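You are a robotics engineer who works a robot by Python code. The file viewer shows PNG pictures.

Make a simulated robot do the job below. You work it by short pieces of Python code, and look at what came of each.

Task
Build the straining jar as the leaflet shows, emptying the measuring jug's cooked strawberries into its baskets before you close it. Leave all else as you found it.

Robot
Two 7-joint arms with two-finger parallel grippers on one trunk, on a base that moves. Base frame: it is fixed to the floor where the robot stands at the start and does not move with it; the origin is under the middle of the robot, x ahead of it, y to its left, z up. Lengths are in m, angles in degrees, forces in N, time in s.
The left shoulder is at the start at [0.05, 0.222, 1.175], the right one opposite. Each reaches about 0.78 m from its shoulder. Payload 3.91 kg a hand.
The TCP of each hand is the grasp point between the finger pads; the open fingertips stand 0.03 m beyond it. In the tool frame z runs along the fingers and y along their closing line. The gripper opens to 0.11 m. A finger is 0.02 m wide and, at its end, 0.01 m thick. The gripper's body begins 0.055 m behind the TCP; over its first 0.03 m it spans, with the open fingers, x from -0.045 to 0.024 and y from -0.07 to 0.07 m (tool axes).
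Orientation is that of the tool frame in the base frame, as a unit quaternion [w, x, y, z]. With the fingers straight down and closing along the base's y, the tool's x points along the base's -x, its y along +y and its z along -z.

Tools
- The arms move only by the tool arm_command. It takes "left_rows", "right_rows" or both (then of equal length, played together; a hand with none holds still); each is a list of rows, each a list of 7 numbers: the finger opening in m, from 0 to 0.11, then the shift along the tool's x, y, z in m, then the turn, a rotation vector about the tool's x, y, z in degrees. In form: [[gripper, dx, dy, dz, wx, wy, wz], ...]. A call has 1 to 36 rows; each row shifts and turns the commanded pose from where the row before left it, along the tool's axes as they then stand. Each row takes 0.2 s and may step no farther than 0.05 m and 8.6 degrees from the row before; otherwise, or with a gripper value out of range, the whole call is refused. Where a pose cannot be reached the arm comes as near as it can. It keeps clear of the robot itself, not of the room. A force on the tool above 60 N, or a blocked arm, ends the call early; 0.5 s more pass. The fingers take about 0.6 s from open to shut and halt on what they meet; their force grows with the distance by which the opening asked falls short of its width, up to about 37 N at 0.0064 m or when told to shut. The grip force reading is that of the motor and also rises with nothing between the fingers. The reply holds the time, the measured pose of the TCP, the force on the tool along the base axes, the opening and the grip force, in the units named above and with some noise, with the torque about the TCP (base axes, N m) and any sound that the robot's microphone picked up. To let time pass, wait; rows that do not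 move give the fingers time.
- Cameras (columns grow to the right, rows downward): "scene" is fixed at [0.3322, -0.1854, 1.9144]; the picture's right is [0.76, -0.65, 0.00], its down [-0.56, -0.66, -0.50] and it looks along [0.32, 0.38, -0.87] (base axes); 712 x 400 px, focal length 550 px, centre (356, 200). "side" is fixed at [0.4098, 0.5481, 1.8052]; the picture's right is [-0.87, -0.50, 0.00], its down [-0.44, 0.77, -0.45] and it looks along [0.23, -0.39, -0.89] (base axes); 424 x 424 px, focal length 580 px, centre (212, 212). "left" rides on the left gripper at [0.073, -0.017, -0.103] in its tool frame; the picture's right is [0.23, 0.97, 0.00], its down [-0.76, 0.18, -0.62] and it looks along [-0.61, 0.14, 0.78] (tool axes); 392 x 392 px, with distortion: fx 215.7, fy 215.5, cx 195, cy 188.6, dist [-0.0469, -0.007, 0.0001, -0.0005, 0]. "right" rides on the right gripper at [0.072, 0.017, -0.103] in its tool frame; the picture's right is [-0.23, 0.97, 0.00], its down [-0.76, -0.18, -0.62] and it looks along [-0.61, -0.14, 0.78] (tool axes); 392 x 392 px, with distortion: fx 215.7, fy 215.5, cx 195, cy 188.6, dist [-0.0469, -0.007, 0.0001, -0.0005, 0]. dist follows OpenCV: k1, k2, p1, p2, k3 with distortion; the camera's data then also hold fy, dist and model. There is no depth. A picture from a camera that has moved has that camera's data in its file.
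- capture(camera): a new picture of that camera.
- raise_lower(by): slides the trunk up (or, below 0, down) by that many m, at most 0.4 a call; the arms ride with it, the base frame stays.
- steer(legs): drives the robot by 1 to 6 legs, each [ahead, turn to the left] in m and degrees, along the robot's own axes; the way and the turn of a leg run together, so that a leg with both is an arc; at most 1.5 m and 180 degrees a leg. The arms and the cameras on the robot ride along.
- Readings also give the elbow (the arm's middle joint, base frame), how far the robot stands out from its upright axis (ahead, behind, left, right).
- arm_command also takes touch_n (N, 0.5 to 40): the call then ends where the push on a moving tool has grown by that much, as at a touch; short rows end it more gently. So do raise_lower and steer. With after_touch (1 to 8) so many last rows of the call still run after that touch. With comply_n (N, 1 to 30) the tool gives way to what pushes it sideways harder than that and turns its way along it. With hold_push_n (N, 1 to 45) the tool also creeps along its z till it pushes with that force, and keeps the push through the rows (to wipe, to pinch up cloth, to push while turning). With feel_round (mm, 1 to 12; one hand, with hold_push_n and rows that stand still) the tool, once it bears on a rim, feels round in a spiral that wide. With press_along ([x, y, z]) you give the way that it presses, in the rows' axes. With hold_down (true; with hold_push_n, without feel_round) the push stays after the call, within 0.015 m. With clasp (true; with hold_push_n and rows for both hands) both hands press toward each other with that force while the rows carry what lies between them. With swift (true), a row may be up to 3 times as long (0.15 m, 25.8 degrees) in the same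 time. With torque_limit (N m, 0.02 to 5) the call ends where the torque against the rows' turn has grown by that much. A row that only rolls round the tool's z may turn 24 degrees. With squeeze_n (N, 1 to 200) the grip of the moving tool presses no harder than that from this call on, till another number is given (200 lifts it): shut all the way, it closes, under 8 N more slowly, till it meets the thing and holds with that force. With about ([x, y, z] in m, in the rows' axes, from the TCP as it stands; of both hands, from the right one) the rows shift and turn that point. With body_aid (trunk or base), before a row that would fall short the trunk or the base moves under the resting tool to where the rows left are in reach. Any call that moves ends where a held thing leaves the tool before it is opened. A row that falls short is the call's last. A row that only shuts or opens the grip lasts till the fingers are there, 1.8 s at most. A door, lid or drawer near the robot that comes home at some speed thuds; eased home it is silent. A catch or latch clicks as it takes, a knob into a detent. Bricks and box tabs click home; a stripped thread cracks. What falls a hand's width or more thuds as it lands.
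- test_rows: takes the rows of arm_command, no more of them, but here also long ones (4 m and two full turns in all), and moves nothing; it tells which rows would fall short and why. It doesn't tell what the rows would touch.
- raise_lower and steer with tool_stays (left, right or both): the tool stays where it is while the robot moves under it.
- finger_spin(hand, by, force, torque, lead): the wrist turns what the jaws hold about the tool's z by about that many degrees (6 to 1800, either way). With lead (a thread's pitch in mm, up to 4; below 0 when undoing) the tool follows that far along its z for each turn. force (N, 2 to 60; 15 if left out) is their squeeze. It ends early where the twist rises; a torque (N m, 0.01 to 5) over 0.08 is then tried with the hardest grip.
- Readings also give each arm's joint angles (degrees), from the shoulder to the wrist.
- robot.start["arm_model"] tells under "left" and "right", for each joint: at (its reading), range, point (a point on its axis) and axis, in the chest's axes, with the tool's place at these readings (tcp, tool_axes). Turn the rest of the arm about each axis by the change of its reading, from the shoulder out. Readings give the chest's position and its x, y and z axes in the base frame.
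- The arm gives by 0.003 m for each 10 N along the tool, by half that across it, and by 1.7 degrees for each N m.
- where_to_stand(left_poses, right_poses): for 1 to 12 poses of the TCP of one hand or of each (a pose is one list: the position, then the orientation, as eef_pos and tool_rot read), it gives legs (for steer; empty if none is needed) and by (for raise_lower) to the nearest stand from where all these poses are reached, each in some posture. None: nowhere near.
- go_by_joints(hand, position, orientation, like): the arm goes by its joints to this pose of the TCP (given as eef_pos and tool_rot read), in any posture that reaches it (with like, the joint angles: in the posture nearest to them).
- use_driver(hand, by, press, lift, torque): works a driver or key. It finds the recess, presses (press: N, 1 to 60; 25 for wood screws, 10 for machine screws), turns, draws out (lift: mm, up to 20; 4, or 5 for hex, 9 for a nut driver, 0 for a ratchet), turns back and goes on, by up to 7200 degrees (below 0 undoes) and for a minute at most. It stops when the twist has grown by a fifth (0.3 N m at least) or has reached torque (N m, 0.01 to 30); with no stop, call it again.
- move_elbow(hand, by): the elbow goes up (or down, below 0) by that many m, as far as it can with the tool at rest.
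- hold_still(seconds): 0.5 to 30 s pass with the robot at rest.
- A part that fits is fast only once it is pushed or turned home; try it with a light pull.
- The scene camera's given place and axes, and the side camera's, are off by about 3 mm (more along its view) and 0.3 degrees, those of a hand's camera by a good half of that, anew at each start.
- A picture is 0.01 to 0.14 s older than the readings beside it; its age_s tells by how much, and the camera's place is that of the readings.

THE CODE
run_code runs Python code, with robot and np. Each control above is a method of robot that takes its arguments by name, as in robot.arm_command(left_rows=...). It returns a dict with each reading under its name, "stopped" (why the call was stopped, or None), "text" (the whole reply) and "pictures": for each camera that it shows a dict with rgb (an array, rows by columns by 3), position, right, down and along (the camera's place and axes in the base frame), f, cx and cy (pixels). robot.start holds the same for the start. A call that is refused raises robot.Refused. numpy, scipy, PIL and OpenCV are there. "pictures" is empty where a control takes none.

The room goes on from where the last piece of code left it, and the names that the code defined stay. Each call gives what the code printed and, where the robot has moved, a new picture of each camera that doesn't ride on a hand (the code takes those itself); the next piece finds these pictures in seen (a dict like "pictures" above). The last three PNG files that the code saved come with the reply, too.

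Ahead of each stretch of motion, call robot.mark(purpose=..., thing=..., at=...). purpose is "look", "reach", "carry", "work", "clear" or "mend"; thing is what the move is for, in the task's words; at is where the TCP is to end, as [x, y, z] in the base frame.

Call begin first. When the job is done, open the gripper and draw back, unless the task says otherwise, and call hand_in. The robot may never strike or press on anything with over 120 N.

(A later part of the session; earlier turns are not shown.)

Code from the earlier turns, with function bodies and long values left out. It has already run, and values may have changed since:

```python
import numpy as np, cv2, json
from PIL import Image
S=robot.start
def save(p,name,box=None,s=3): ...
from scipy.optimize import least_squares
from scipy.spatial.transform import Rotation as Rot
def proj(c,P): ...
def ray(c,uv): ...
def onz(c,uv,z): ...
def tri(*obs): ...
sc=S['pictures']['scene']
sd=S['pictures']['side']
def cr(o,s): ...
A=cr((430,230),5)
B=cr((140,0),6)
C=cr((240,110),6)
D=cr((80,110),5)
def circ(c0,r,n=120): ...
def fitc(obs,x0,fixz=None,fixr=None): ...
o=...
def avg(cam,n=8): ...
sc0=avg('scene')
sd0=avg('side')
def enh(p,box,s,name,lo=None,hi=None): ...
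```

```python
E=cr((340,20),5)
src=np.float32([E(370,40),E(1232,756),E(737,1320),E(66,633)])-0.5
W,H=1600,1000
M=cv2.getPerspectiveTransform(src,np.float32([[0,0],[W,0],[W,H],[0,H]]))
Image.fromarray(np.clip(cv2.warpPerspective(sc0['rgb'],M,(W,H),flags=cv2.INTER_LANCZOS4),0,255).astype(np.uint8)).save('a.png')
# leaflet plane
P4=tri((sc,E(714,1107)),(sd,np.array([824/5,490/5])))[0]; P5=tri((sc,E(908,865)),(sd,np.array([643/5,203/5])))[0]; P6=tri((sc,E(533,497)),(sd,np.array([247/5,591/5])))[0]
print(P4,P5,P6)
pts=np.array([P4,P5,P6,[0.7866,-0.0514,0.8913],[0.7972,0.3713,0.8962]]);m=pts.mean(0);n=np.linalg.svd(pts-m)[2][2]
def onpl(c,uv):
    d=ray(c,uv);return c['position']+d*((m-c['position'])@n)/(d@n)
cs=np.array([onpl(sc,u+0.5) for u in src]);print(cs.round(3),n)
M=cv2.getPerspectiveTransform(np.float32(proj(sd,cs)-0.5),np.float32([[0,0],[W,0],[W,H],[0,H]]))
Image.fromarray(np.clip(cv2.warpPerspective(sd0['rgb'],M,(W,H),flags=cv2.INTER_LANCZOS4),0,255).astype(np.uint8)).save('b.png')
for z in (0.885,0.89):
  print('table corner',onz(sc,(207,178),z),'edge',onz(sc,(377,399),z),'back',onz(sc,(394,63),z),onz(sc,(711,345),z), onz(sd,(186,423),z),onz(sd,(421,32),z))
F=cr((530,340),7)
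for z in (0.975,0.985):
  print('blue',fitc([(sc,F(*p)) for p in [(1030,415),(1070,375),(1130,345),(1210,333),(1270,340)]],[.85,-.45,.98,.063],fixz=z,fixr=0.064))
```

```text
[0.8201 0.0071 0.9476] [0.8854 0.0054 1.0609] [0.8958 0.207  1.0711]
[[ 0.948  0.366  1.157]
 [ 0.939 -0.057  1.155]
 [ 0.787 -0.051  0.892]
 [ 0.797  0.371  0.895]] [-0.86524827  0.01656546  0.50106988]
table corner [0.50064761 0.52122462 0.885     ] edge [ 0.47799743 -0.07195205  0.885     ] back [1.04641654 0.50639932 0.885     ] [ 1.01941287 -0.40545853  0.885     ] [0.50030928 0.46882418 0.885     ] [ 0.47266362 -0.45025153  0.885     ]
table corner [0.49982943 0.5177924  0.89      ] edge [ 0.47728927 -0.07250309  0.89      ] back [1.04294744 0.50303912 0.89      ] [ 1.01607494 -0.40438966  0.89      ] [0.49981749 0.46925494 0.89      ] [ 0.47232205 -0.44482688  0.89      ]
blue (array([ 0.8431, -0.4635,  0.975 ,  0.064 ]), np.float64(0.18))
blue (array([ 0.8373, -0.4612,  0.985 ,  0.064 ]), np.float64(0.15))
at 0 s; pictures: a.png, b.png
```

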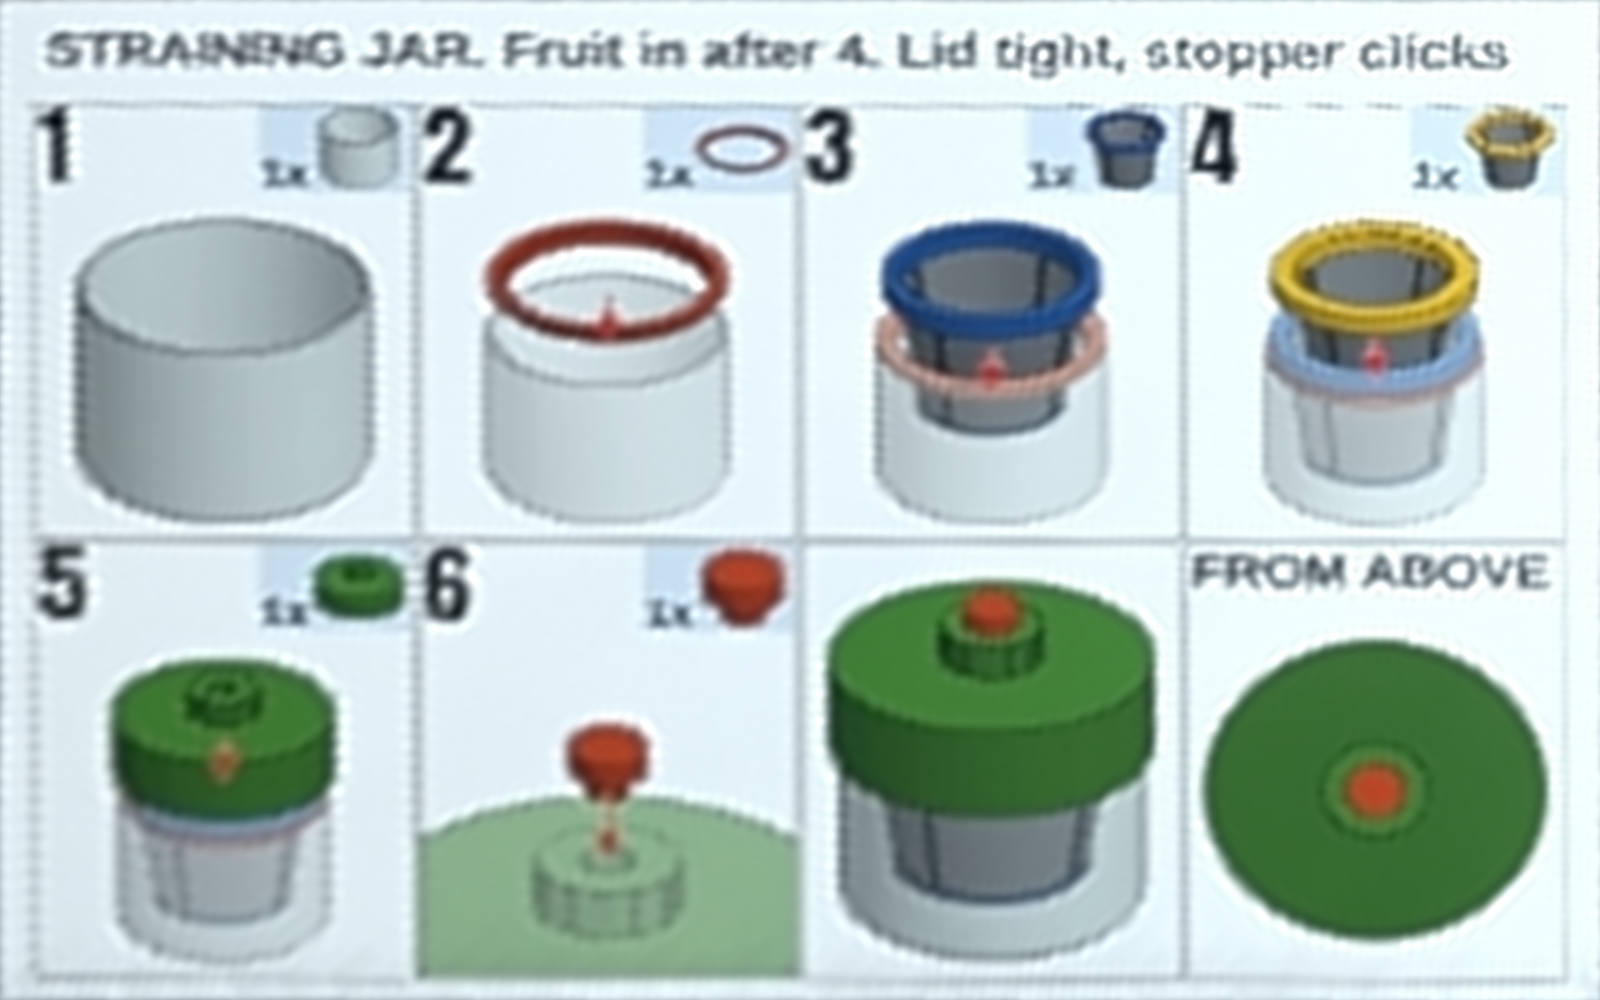

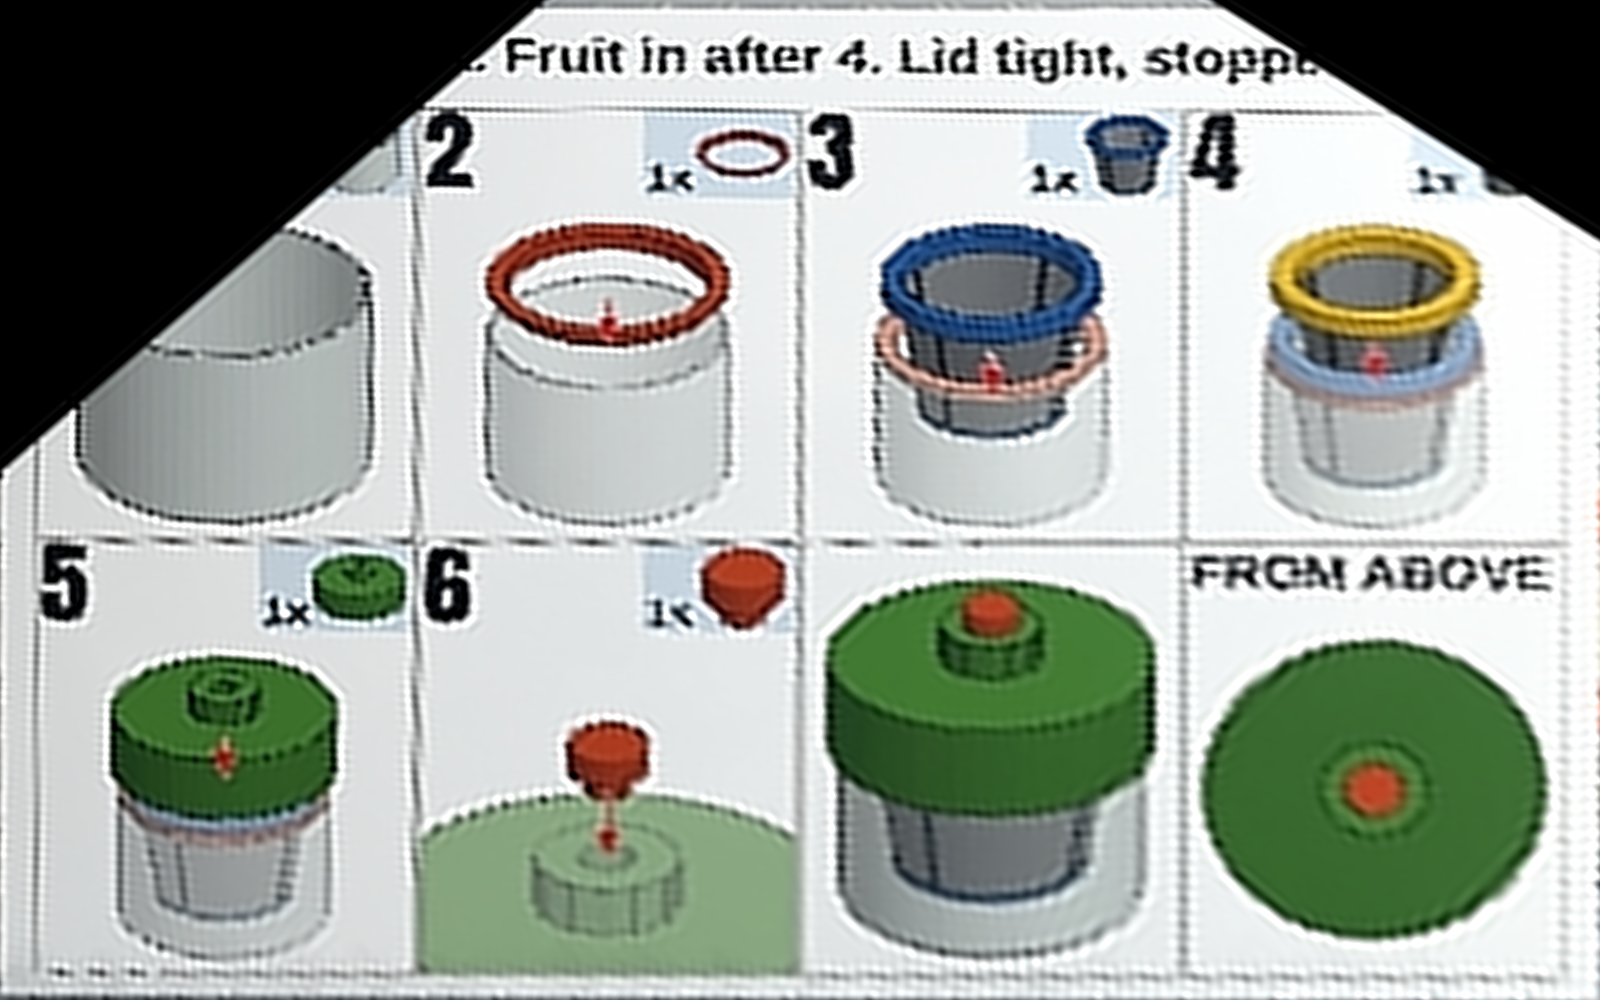

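```python
enh(sd0,(274,200,424,424),5,'a.png',0,200); enh(sc0,(0,150,300,400),4,'b.png',0,200)
for uv in [(393,400),(400,420),(403,375)]:
    print([onz(sd,uv,z).round(3) for z in (0,0.1,0.2,0.3,1.2)])
def q2R(q): return Rot.from_quat([q[1],q[2],q[3],q[0]])
def R2q(R):
    q=R.as_quat(); return [float(q[3]),float(q[0]),float(q[1]),float(q[2])]
RD=q2R([0,0,1,0])
def down(yaw=0): return Rot.from_euler('z',yaw,degrees=True)*RD
def pose(p,R): return [float(v) for v in p]+R2q(R)
for name,ps in dict(ring=[pose([0.814,-0.16,0.925],down(90))],ringb=[pose([0.814,-0.16,0.925],down(-90))],ring0=[pose([0.873,-0.22,0.925],down(0))],stop=[pose([0.834,-0.304,0.93],down(0))],blue=[pose([0.79,-0.44,1.0],down(60))],lid=[pose([0.67,0.104,1.12],down(0))]).items():
    r=robot.where_to_stand(right_poses=ps); print(name,r['text'])
```

```text
[array([0.083, 0.028, 0.   ]), array([0.101, 0.057, 0.1  ]), array([0.119, 0.085, 0.2  ]), array([0.137, 0.114, 0.3  ]), array([0.3  , 0.374, 1.2  ])]
[array([0.043, 0.071, 0.   ]), array([0.064, 0.097, 0.1  ]), array([0.084, 0.124, 0.2  ]), array([0.104, 0.15 , 0.3  ]), array([0.287, 0.388, 1.2  ])]
[array([ 0.084, -0.056,  0.   ]), array([ 0.102, -0.023,  0.1  ]), array([0.12 , 0.011, 0.2  ]), array([0.138, 0.044, 0.3  ]), array([0.301, 0.345, 1.2  ])]
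ring legs: [[0.15, 0.0], [0.0, 60.0]]
by: 0.0
ringb legs: [[0.15, 0.0], [0.0, 60.0]]
by: 0.0
ring0 legs: [[0.0, -45.0], [0.2121, 0.0], [0.0, 105.0]]
by: 0.0
stop legs: [[0.0, -56.3], [0.2704, 0.0], [0.0, 116.3]]
by: 0.0
blue legs: [[0.0, -56.3], [0.2704, 0.0], [0.0, 86.3]]
by: 0.0
lid legs: [[0.0, 45.0], [0.2121, 0.0], [0.0, -30.0]]
by: 0.0
at 0 s; pictures: scene, side, a.png, b.png
```

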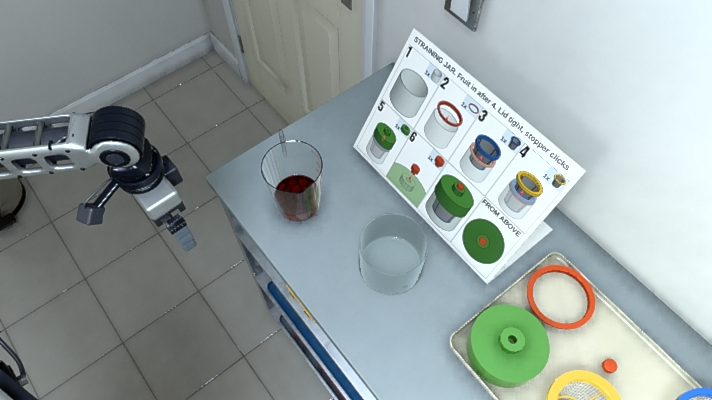

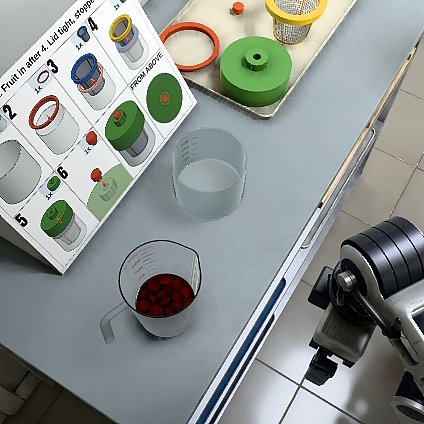

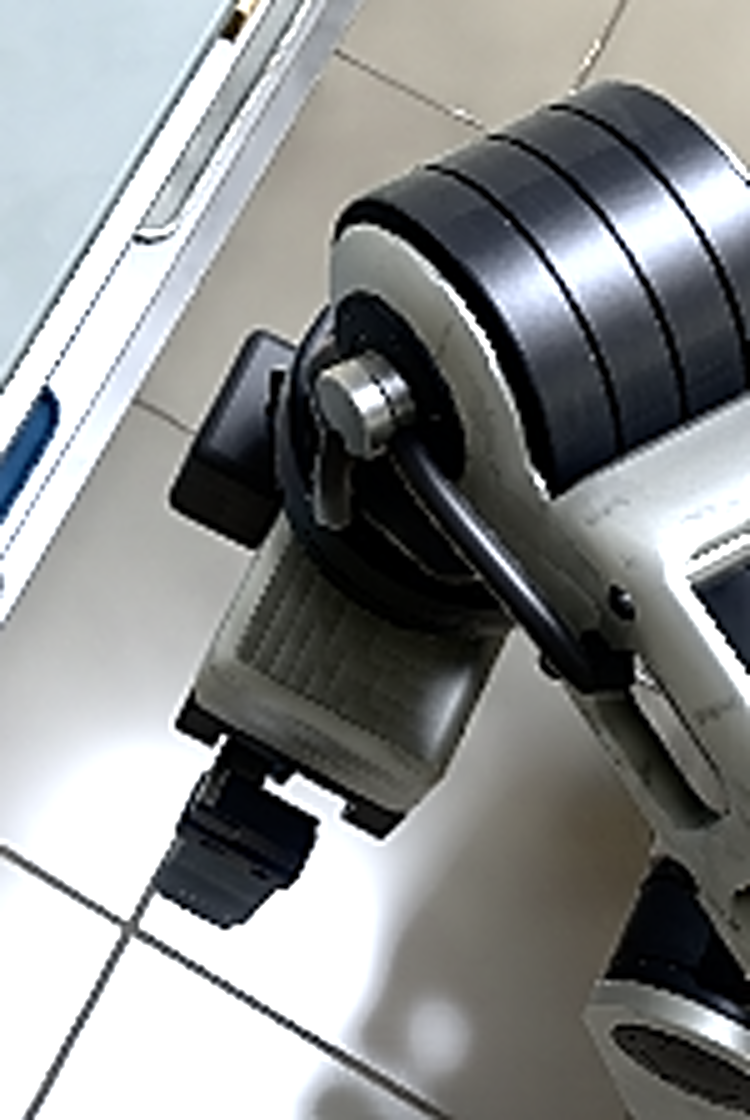

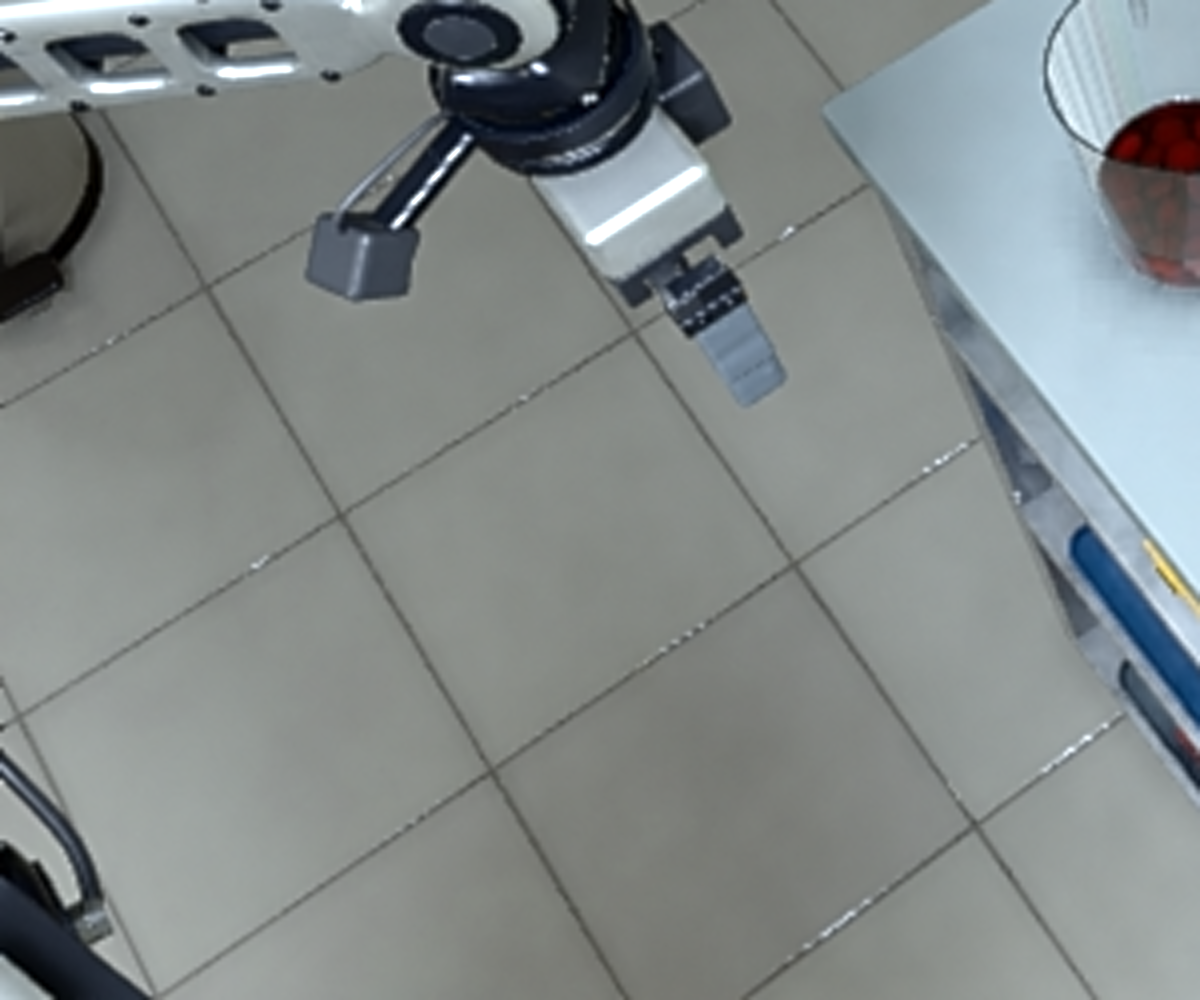

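```python
G=cr((90,230),9);Hh=cr((250,120),10)
o=[(sd,G(*p)) for p in [(700,392),(600,408),(500,470),(440,550),(408,660),(800,410),(880,470),(930,550)]]+[(sc,Hh(*p)) for p in [(470,548),(380,572),(300,635),(255,715),(250,780),(560,562),(640,612)]]
print('liquid',fitc(o,[.615,.335,.93,.047]))
o=[(sd,G(*p)) for p in [(520,895),(580,940),(680,968),(770,955),(850,915),(910,845)]]+[(sc,Hh(*p)) for p in [(330,955),(400,1000),(490,1018),(580,990),(650,940)]]
print('bottom',fitc(o,[.615,.335,.89,.044]), fitc(o,[.615,.335,.89,.044],fixz=0.888))
def overlay(c,curves,box,s,name,pts=()):
    a=np.asarray(c['rgb'],float)[box[1]:box[3],box[0]:box[2]]
    a=np.clip(cv2.resize(a,None,fx=s,fy=s,interpolation=cv2.INTER_CUBIC),0,255).astype(np.uint8).copy()
    cols=[(255,0,255),(0,255,0),(0,255,255),(255,255,0),(0,0,255),(255,128,0)]
    for i,cv in enumerate(curves):
        for u in (proj(c,cv)-box[:2])*s:
            if np.all(np.abs(u)<1e4): cv2.circle(a,(int(u[0]),int(u[1])),1,cols[i%6],-1)
    for p in pts:
        u=(proj(c,p)[0]-box[:2])*s; cv2.drawMarker(a,(int(u[0]),int(u[1])),(255,0,255),cv2.MARKER_CROSS,14,1)
    Image.fromarray(a).save(name)
cvs=[circ([.6154,.335,1.0386],.0575),circ([.6154,.335,.888],.044),circ([.6154,.335,.94],.049),circ([.6695,.1037,.99],.0635),circ([.6695,.1037,.888],.0635)]
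overlay(sd0,cvs,(100,115,260,350),5,'a.png');overlay(sc0,cvs,(250,125,440,305),6,'b.png');overlay(S['pictures']['left'],cvs,(135,160,225,230),12,'c.png')
for x in (0.70,0.76,0.82):
  print(x,robot.where_to_stand(right_poses=[pose([x,-0.22,1.0],down(0))],left_poses=[pose([x,0.22,1.0],down(0))])['text'])
```

```text
liquid (array([0.6158, 0.3343, 0.9297, 0.0474]), np.float64(0.39))
bottom (array([0.6145, 0.3358, 0.8901, 0.0438]), np.float64(0.16)) (array([0.6145, 0.336 , 0.888 , 0.0431]), np.float64(0.18))
0.7 legs: [[0.15, 0.0]]
by: 0.0
0.76 legs: None
by: None
0.82 legs: None
by: None
at 0 s; pictures: scene, side, a.png, b.png, c.png
```

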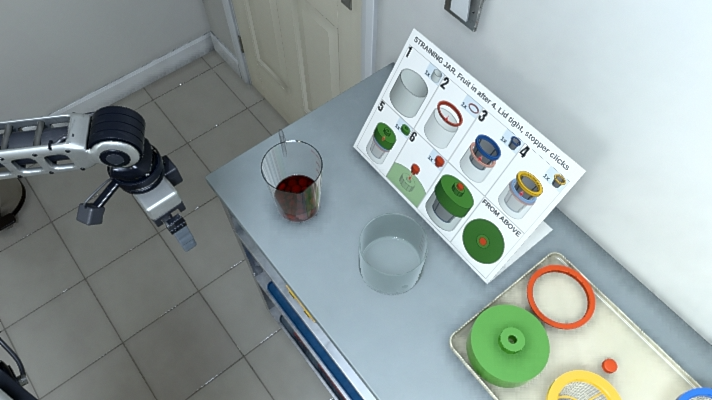

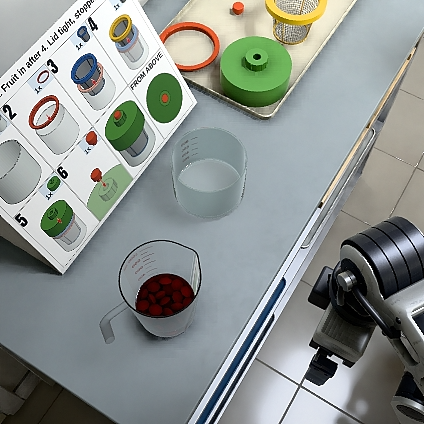

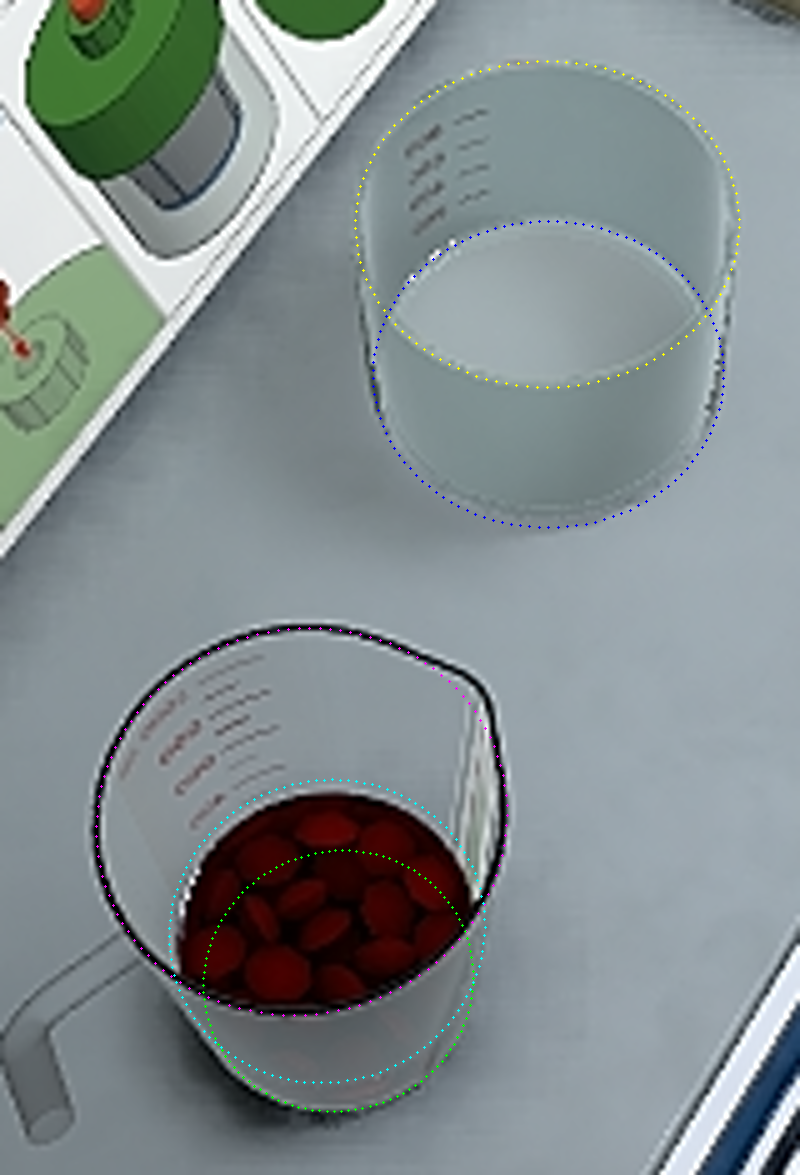

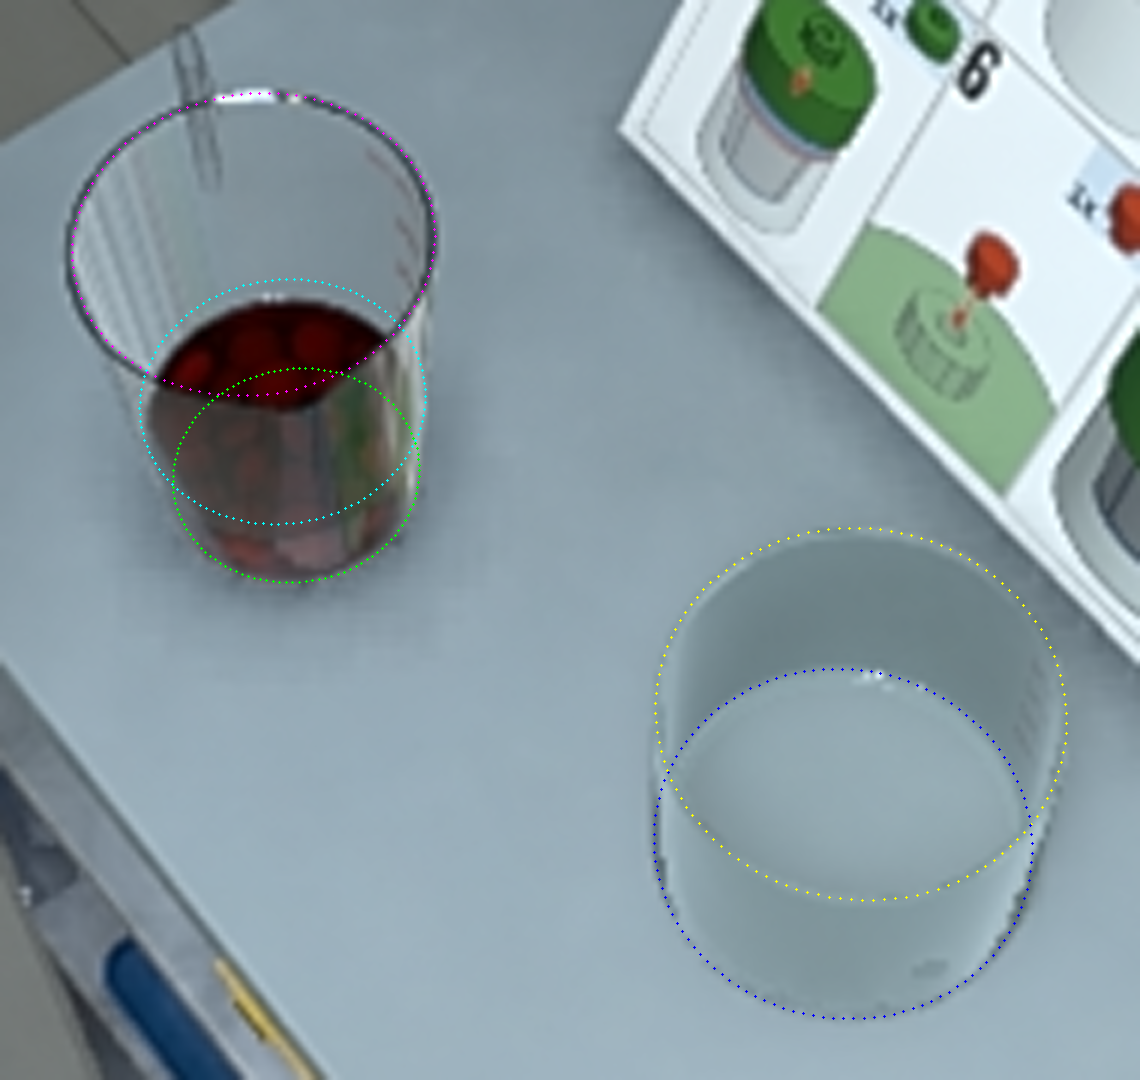

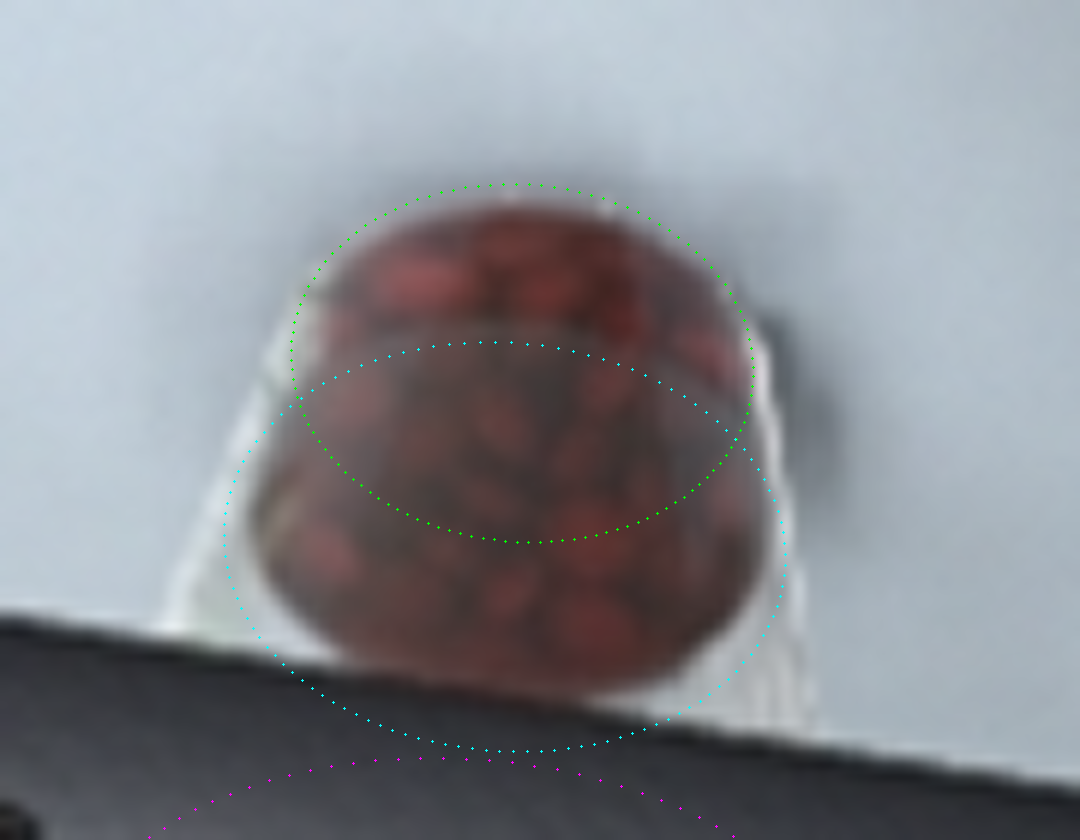

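```python
AM=S['arm_model']
def fk(h,q):
    m=AM[h];R=np.eye(3);t=np.zeros(3);pts=[];axs=[]
    for i in range(7):
        a=np.array(m['axis'][i]);a/=np.linalg.norm(a);p=np.array(m['point'][i])
        pts.append(R@p+t);axs.append(R@a)
        Ri=Rot.from_rotvec(a*np.radians(q[i]-m['at'][i])).as_matrix()
        t=t+R@(p-Ri@p);R=R@Ri
    return R@np.array(m['tcp'])+t, R@np.array(m['tool_axes']).T, np.array(pts),np.array(axs)
def ik(h,p,R,q0,chest,w=0.002):
    cp,cR=chest; pl=cR.inv().apply(np.array(p)-cp); Rl=(cR.inv()*R).as_matrix()
    rg=np.array(AM[h]['range'])
    def f(q):
        t,Rm,_,_=fk(h,q)
        return np.r_[(t-pl)*10,Rot.from_matrix(Rm@Rl.T).as_rotvec(),w*np.radians(q-q0)]
    r=least_squares(f,np.clip(q0,rg[:,0]+.1,rg[:,1]-.1),bounds=(rg[:,0],rg[:,1]),max_nfev=60)
    return r.x,np.linalg.norm(r.fun[:6]),cR.apply(fk(h,r.x)[2][3])+cp
ch=(np.array([0.175,0,1.175]),Rot.from_euler('z',32,degrees=True))
q=np.array(AM['right']['at'])
for n,p,y in [('ring',[0.814,-0.16,0.925],90),('jar',[0.61,0.104,1.02],90),('jarhi',[0.61,0.104,1.14],90),('blue',[0.79,-0.43,1.0],60),('bluehi',[0.76,-0.40,1.12],60),('jar',[0.61,0.104,1.02],90),('lid',[0.716,-0.159,0.97],60),('lidjar',[0.67,0.104,1.07],60),('stop',[0.834,-0.304,0.93],30)]:
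    q,e,el=ik('right',p,down(y),q,ch);print(n,q.round(0),round(e,4),el.round(2))
JUG=np.array([0.6154,0.335]);sp=np.array([-0.38,-0.925,0]);sp/=np.linalg.norm(sp);ap=np.array([-sp[1],sp[0],0]);UP=np.array([0,0,1.])
def jugR(pitch):
    a=np.radians(pitch);z=ap*np.cos(a)-UP*np.sin(a);x=UP*np.cos(a)+ap*np.sin(a)
    return Rot.from_matrix(np.stack([x,np.cross(z,x),z],1))
Rg=jugR(12);pg=np.r_[JUG,0.932]-0.01*Rg.apply([0,0,1]);lip0=np.r_[JUG,1.039]+0.065*sp
rng=np.random.default_rng(0);rg=np.array(AM['left']['range'])
for k in range(14):
    q0=rng.uniform(rg[:,0],rg[:,1]) if k else np.array(AM['left']['at'])
    q,e,el=ik('left',pg,Rg,q0,ch)
    if e>0.01: continue
    s=f'{q.round(0)} el {el.round(2)}'
    for t in (0,30,60,90,110,135):
        T=Rot.from_rotvec(np.cross(UP,sp)*np.radians(t));p=np.array([0.68,0.125,1.04+max(0,(70-t))*0.001])+T.apply(pg-lip0)
        q,e,el=ik('left',p,T*Rg,q,ch)
    print(s,'->',q.round(0),round(e,3),el.round(2))
```

```text
ring [-58. 123.  26.  77. 118. -60. -55.] 0.0 [ 0.59 -0.29  1.25]
jar [-58. 147.  56. 106. 113. -69.   3.] 0.0 [ 0.6  -0.17  1.3 ]
jarhi [-47. 147.  63.  98. 124. -85.  -3.] 0.0 [ 0.58 -0.18  1.34]
blue [-42.  88.  49.  60.  85. -95. -60.] 0.0 [ 0.5  -0.41  1.17]
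bluehi [ -66.   87.   96.   71.   78. -115.  -53.] 0.05 [ 0.49 -0.41  1.18]
jar [-66. 143.  67. 106. 106. -77.   5.] 0.0 [ 0.62 -0.18  1.27]
lid [-66.  97.  61. 107.  91. -84.  -5.] 0.0 [ 0.54 -0.38  1.19]
lidjar [-65. 143.  71.  92. 109. -86.  23.] 0.0 [ 0.62 -0.18  1.27]
stop [-65. 105.  43.  62. 107. -73. -16.] 0.0 [ 0.56 -0.35  1.2 ]
[  58.   43.  -84.   92.   13.    5. -128.] el [0.17 0.48 1.06] -> [ 114.    6. -124.  101.  -23.  -54. -172.] 0.0 [0.33 0.37 1.28]
[  22.  -23.   22.   92. -134.   80.  -74.] el [0.26 0.19 0.92] -> [  32.  -14.  -33.  101. -164.   37. -138.] 0.0 [0.28 0.24 0.94]
[  18.    3.   -6.   92. -114.   57.  -57.] el [0.18 0.29 0.9 ] -> [  32.  -14.  -33.  101. -164.   37. -138.] 0.0 [0.28 0.24 0.94]
[  18.    1.   -3.   92. -116.   59.  -59.] el [0.19 0.27 0.9 ] -> [  32.  -14.  -33.  101. -164.   37. -138.] 0.0 [0.28 0.24 0.94]
[ 51.  42. -74.  92. -48.   6. -72.] el [0.16 0.47 1.03] -> [  32.  -14.  -33.  101. -164.   37. -138.] 0.0 [0.28 0.24 0.94]
[ 18.   7. -10.  92.  68. -53. 124.] el [0.18 0.3  0.9 ] -> [ 52.   6. -56. 101.  -3. -33.  92.] 0.0 [0.3  0.36 1.  ]
[ 46.  41. -67.  92. -66.  10. -57.] el [0.15 0.46 1.02] -> [ 128.   -7. -141.  101.  -19.  -61. -150.] 0.0 [0.33 0.3  1.34]
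[  23.   22.  -26.   92. -101.   38.  -49.] el [0.15 0.37 0.93] -> [  32.  -14.  -33.  101. -164.   37. -138.] 0.0 [0.28 0.24 0.94]
at 0 s; pictures: none, as the robot has not moved
```

```python
st=dict(S)
def upd(r,hs=('left','right'),pr=True):
    st.update({k:v for k,v in r.items() if k!='pictures'})
    if pr:
        print('t',r.get('time_s'),'stopped:',r.get('stopped'))
        for h in hs:
            if h+'_eef_pos' in r: print(h,r[h+'_eef_pos'],r[h+'_tool_rot'],'F',r[h+'_ft_force'],'T',r[h+'_torque'],'w',r[h+'_gripper_width'],r[h+'_grasp_force'],'q',r.get(h+'_joint angles'),'el',r.get(h+'_elbow'))
        for k in r:
            if k not in S: print('  ',k,r[k])
    return r
robot.mark(purpose='reach',thing='ring of the straining jar',at=[0.68,-0.114,1.11])
r=upd(robot.steer(legs=[[0.175,0],[0,32]]))
print(r['text']);print(r['pictures'].keys())
R1=avg('right',4);L1=avg('left',4);save(R1,'a.png');save(L1,'b.png')
```

```text
t 3.4 stopped: None
left [0.3353, 0.4653, 1.1671] [0.0, -0.271, 0.963, 0.0] F [0.0, 0.2, 0.7] T [-0.03, 0.0, 0.0] w 0.1099 0.0 q [-19.8, 124.4, 36.3, 106.1, 124.2, -91.8, 33.5] el [0.0476, 0.4591, 1.336]
right [0.6845, -0.1187, 1.1082] [0.0, -0.27, 0.963, 0.0] F [0.3, -0.1, -0.3] T [0.01, 0.01, 0.01] w 0.1101 0.1 q [-13.8, 119.4, 20.0, 109.5, 118.3, -84.5, 26.8] el [0.5185, -0.356, 1.3166]
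time_s: 3.4
left_eef_pos: [0.3353, 0.4653, 1.1671]
left_tool_rot: [0.0, -0.271, 0.963, 0.0]
left_ft_force: [0.0, 0.2, 0.7]
left_torque: [-0.03, 0.0, 0.0]
left_gripper_width: 0.1099
left_grasp_force: 0.0
left_joint angles: [-19.8, 124.4, 36.3, 106.1, 124.2, -91.8, 33.5]
left_elbow: [0.0476, 0.4591, 1.336]
right_eef_pos: [0.6845, -0.1187, 1.1082]
right_tool_rot: [0.0, -0.27, 0.963, 0.0]
right_ft_force: [0.3, -0.1, -0.3]
right_torque: [0.01, 0.01, 0.01]
right_gripper_width: 0.1101
right_grasp_force: 0.1
right_joint angles: [-13.8, 119.4, 20.0, 109.5, 118.3, -84.5, 26.8]
right_elbow: [0.5185, -0.356, 1.3166]
trunk travel left (down, up): [-0.417, 0.066]
robot x, y, heading: [0.1793, -0.0004, 31.2]
stands out: [0.422, 0.293, 0.535, 0.551]
chest position: [0.1802, -0.0002, 1.1746]
chest axes: [[0.8538, 0.5206, 0.0001], [-0.5206, 0.8538, -0.0002], [-0.0001, 0.0001, 1.0]]
dict_keys([])
at 3 s; pictures: scene, side, a.png, b.png
```

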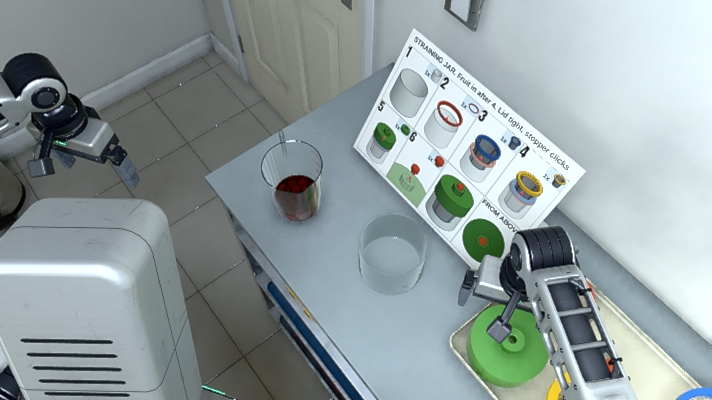

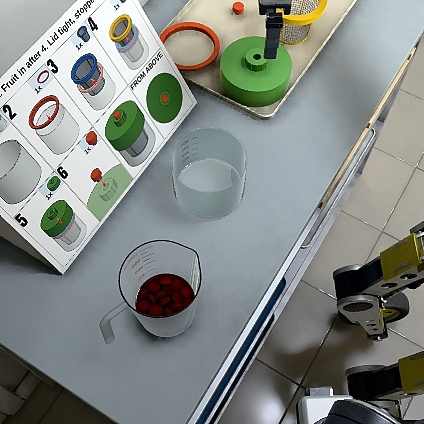

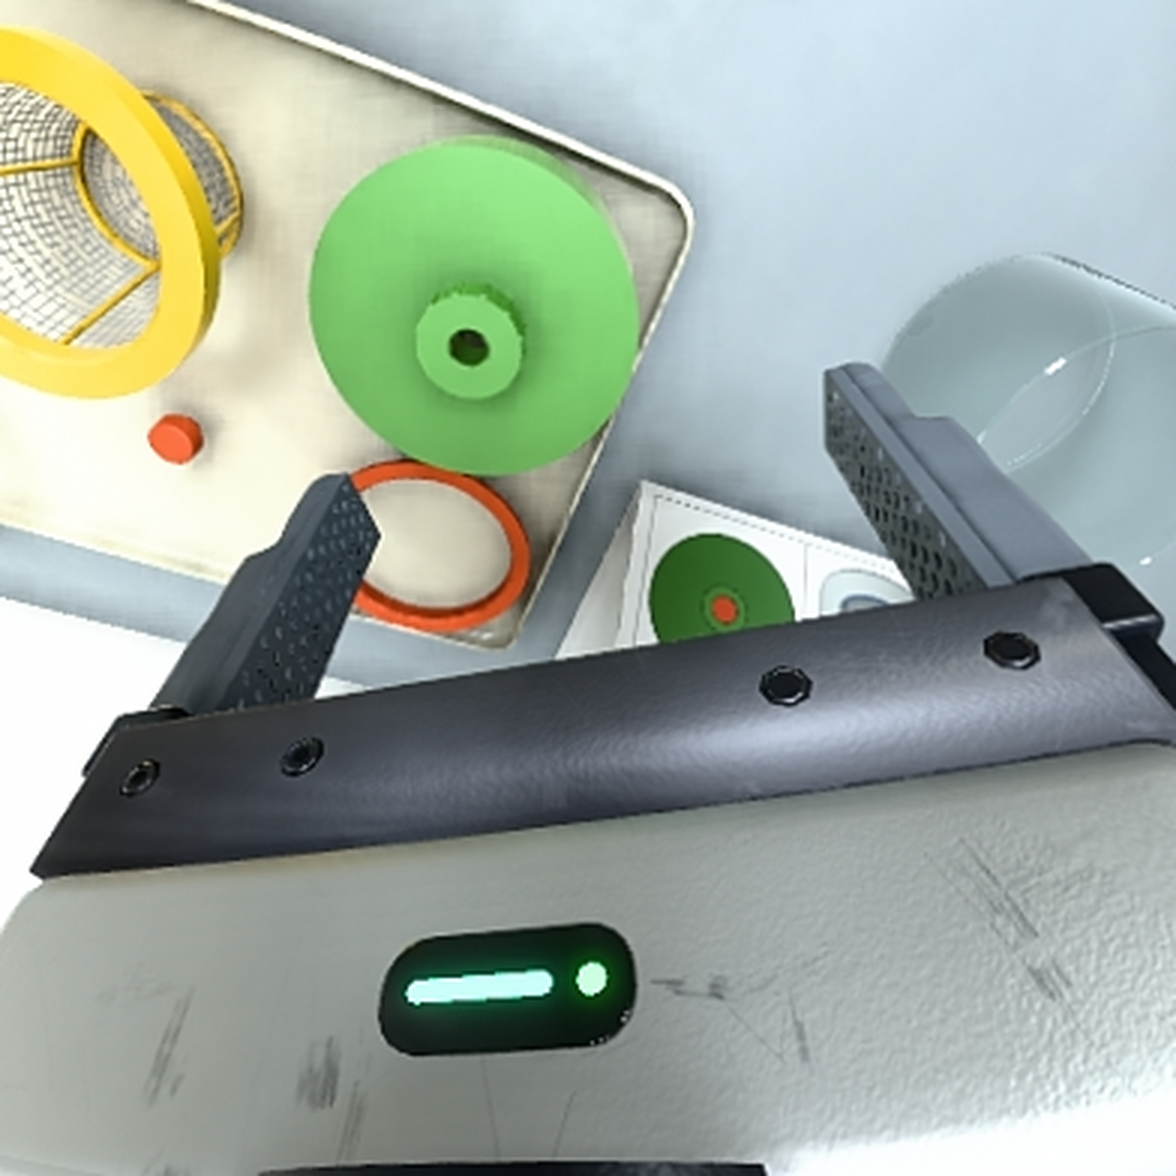

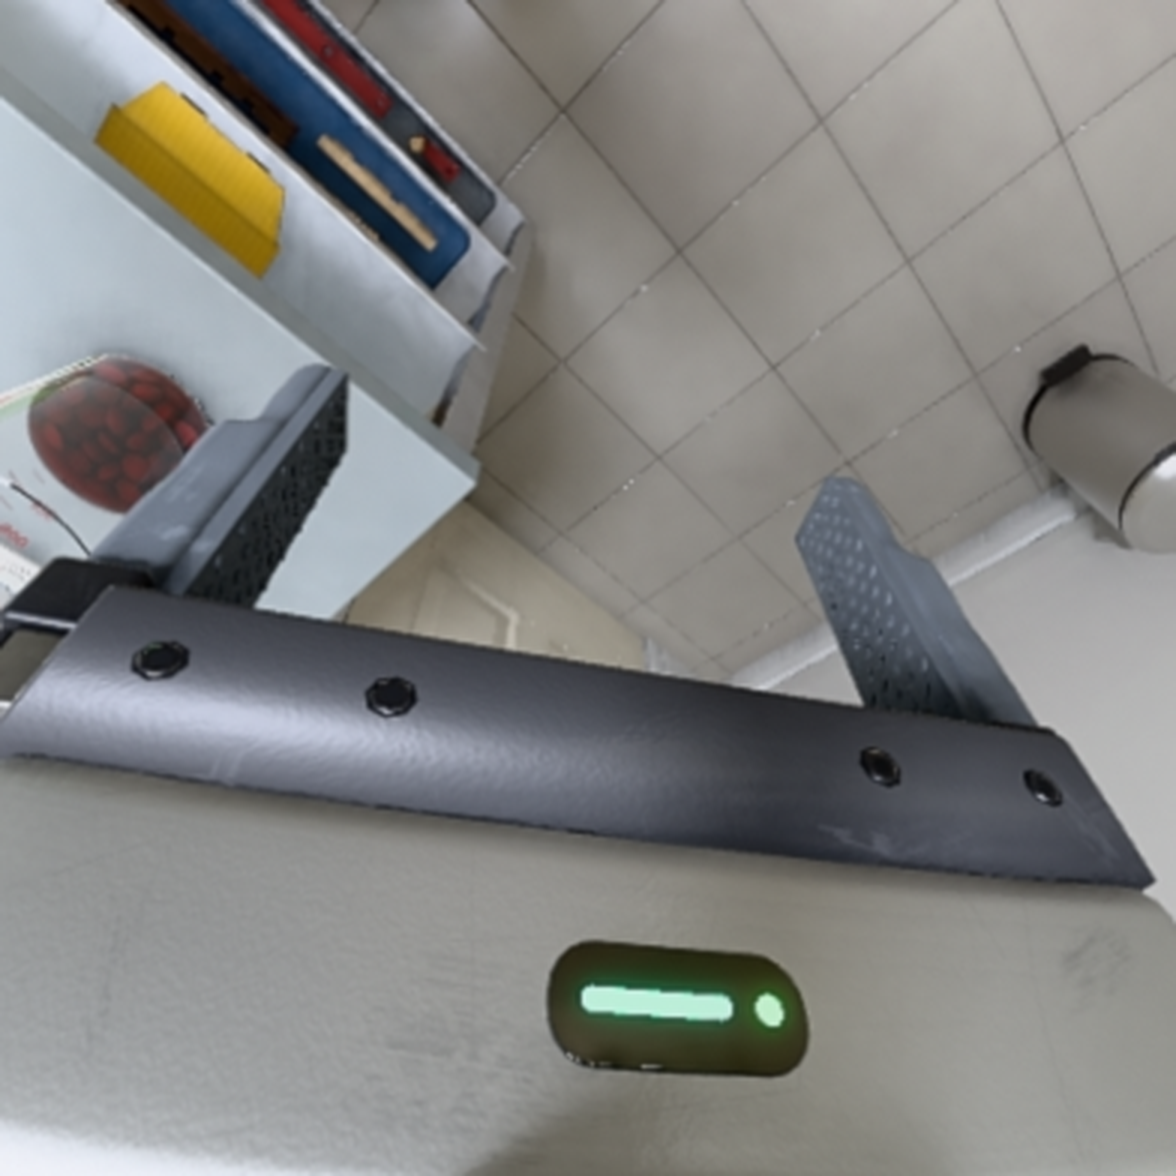

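```python
LID=[.716,-.1587];RING=[.8733,-.1615];YEL=[.7126,-.3121];JAR=[.6695,.1037];STP=[.8341,-.3037]
cvs=[circ(LID+[.9378],.0692),circ(RING+[.899],.065),circ(YEL+[.9778],.0617),circ(JAR+[.99],.0626),circ(STP+[.9067],.012,30),circ(LID+[.9555],.021,40)]
overlay(R1,cvs,(0,0,392,230),4,'a.png',pts=[LID+[.9555],[0.7866,-0.0514,0.8913]])
enh(R1,(40,125,200,225),9,'b.png',0,255)
enh(R1,(280,70,392,200),9,'c.png',120,240)
print({k:v for k,v in R1.items() if k!='rgb'})
```

```text
{'position': array([ 0.6141, -0.1428,  1.2139]), 'right': array([-3.121e-01,  9.501e-01, -9.000e-04]), 'down': array([0.7432, 0.2447, 0.6228]), 'along': array([ 0.5919,  0.1936, -0.7824]), 'f': 215.7, 'cx': 195.0, 'cy': 188.6, 'fy': 215.5, 'dist': array([-0.0469, -0.007 ,  0.0001, -0.0005,  0.    ]), 'model': 'radial', 'age_s': 0.09}
at 3 s; pictures: a.png, b.png, c.png
```

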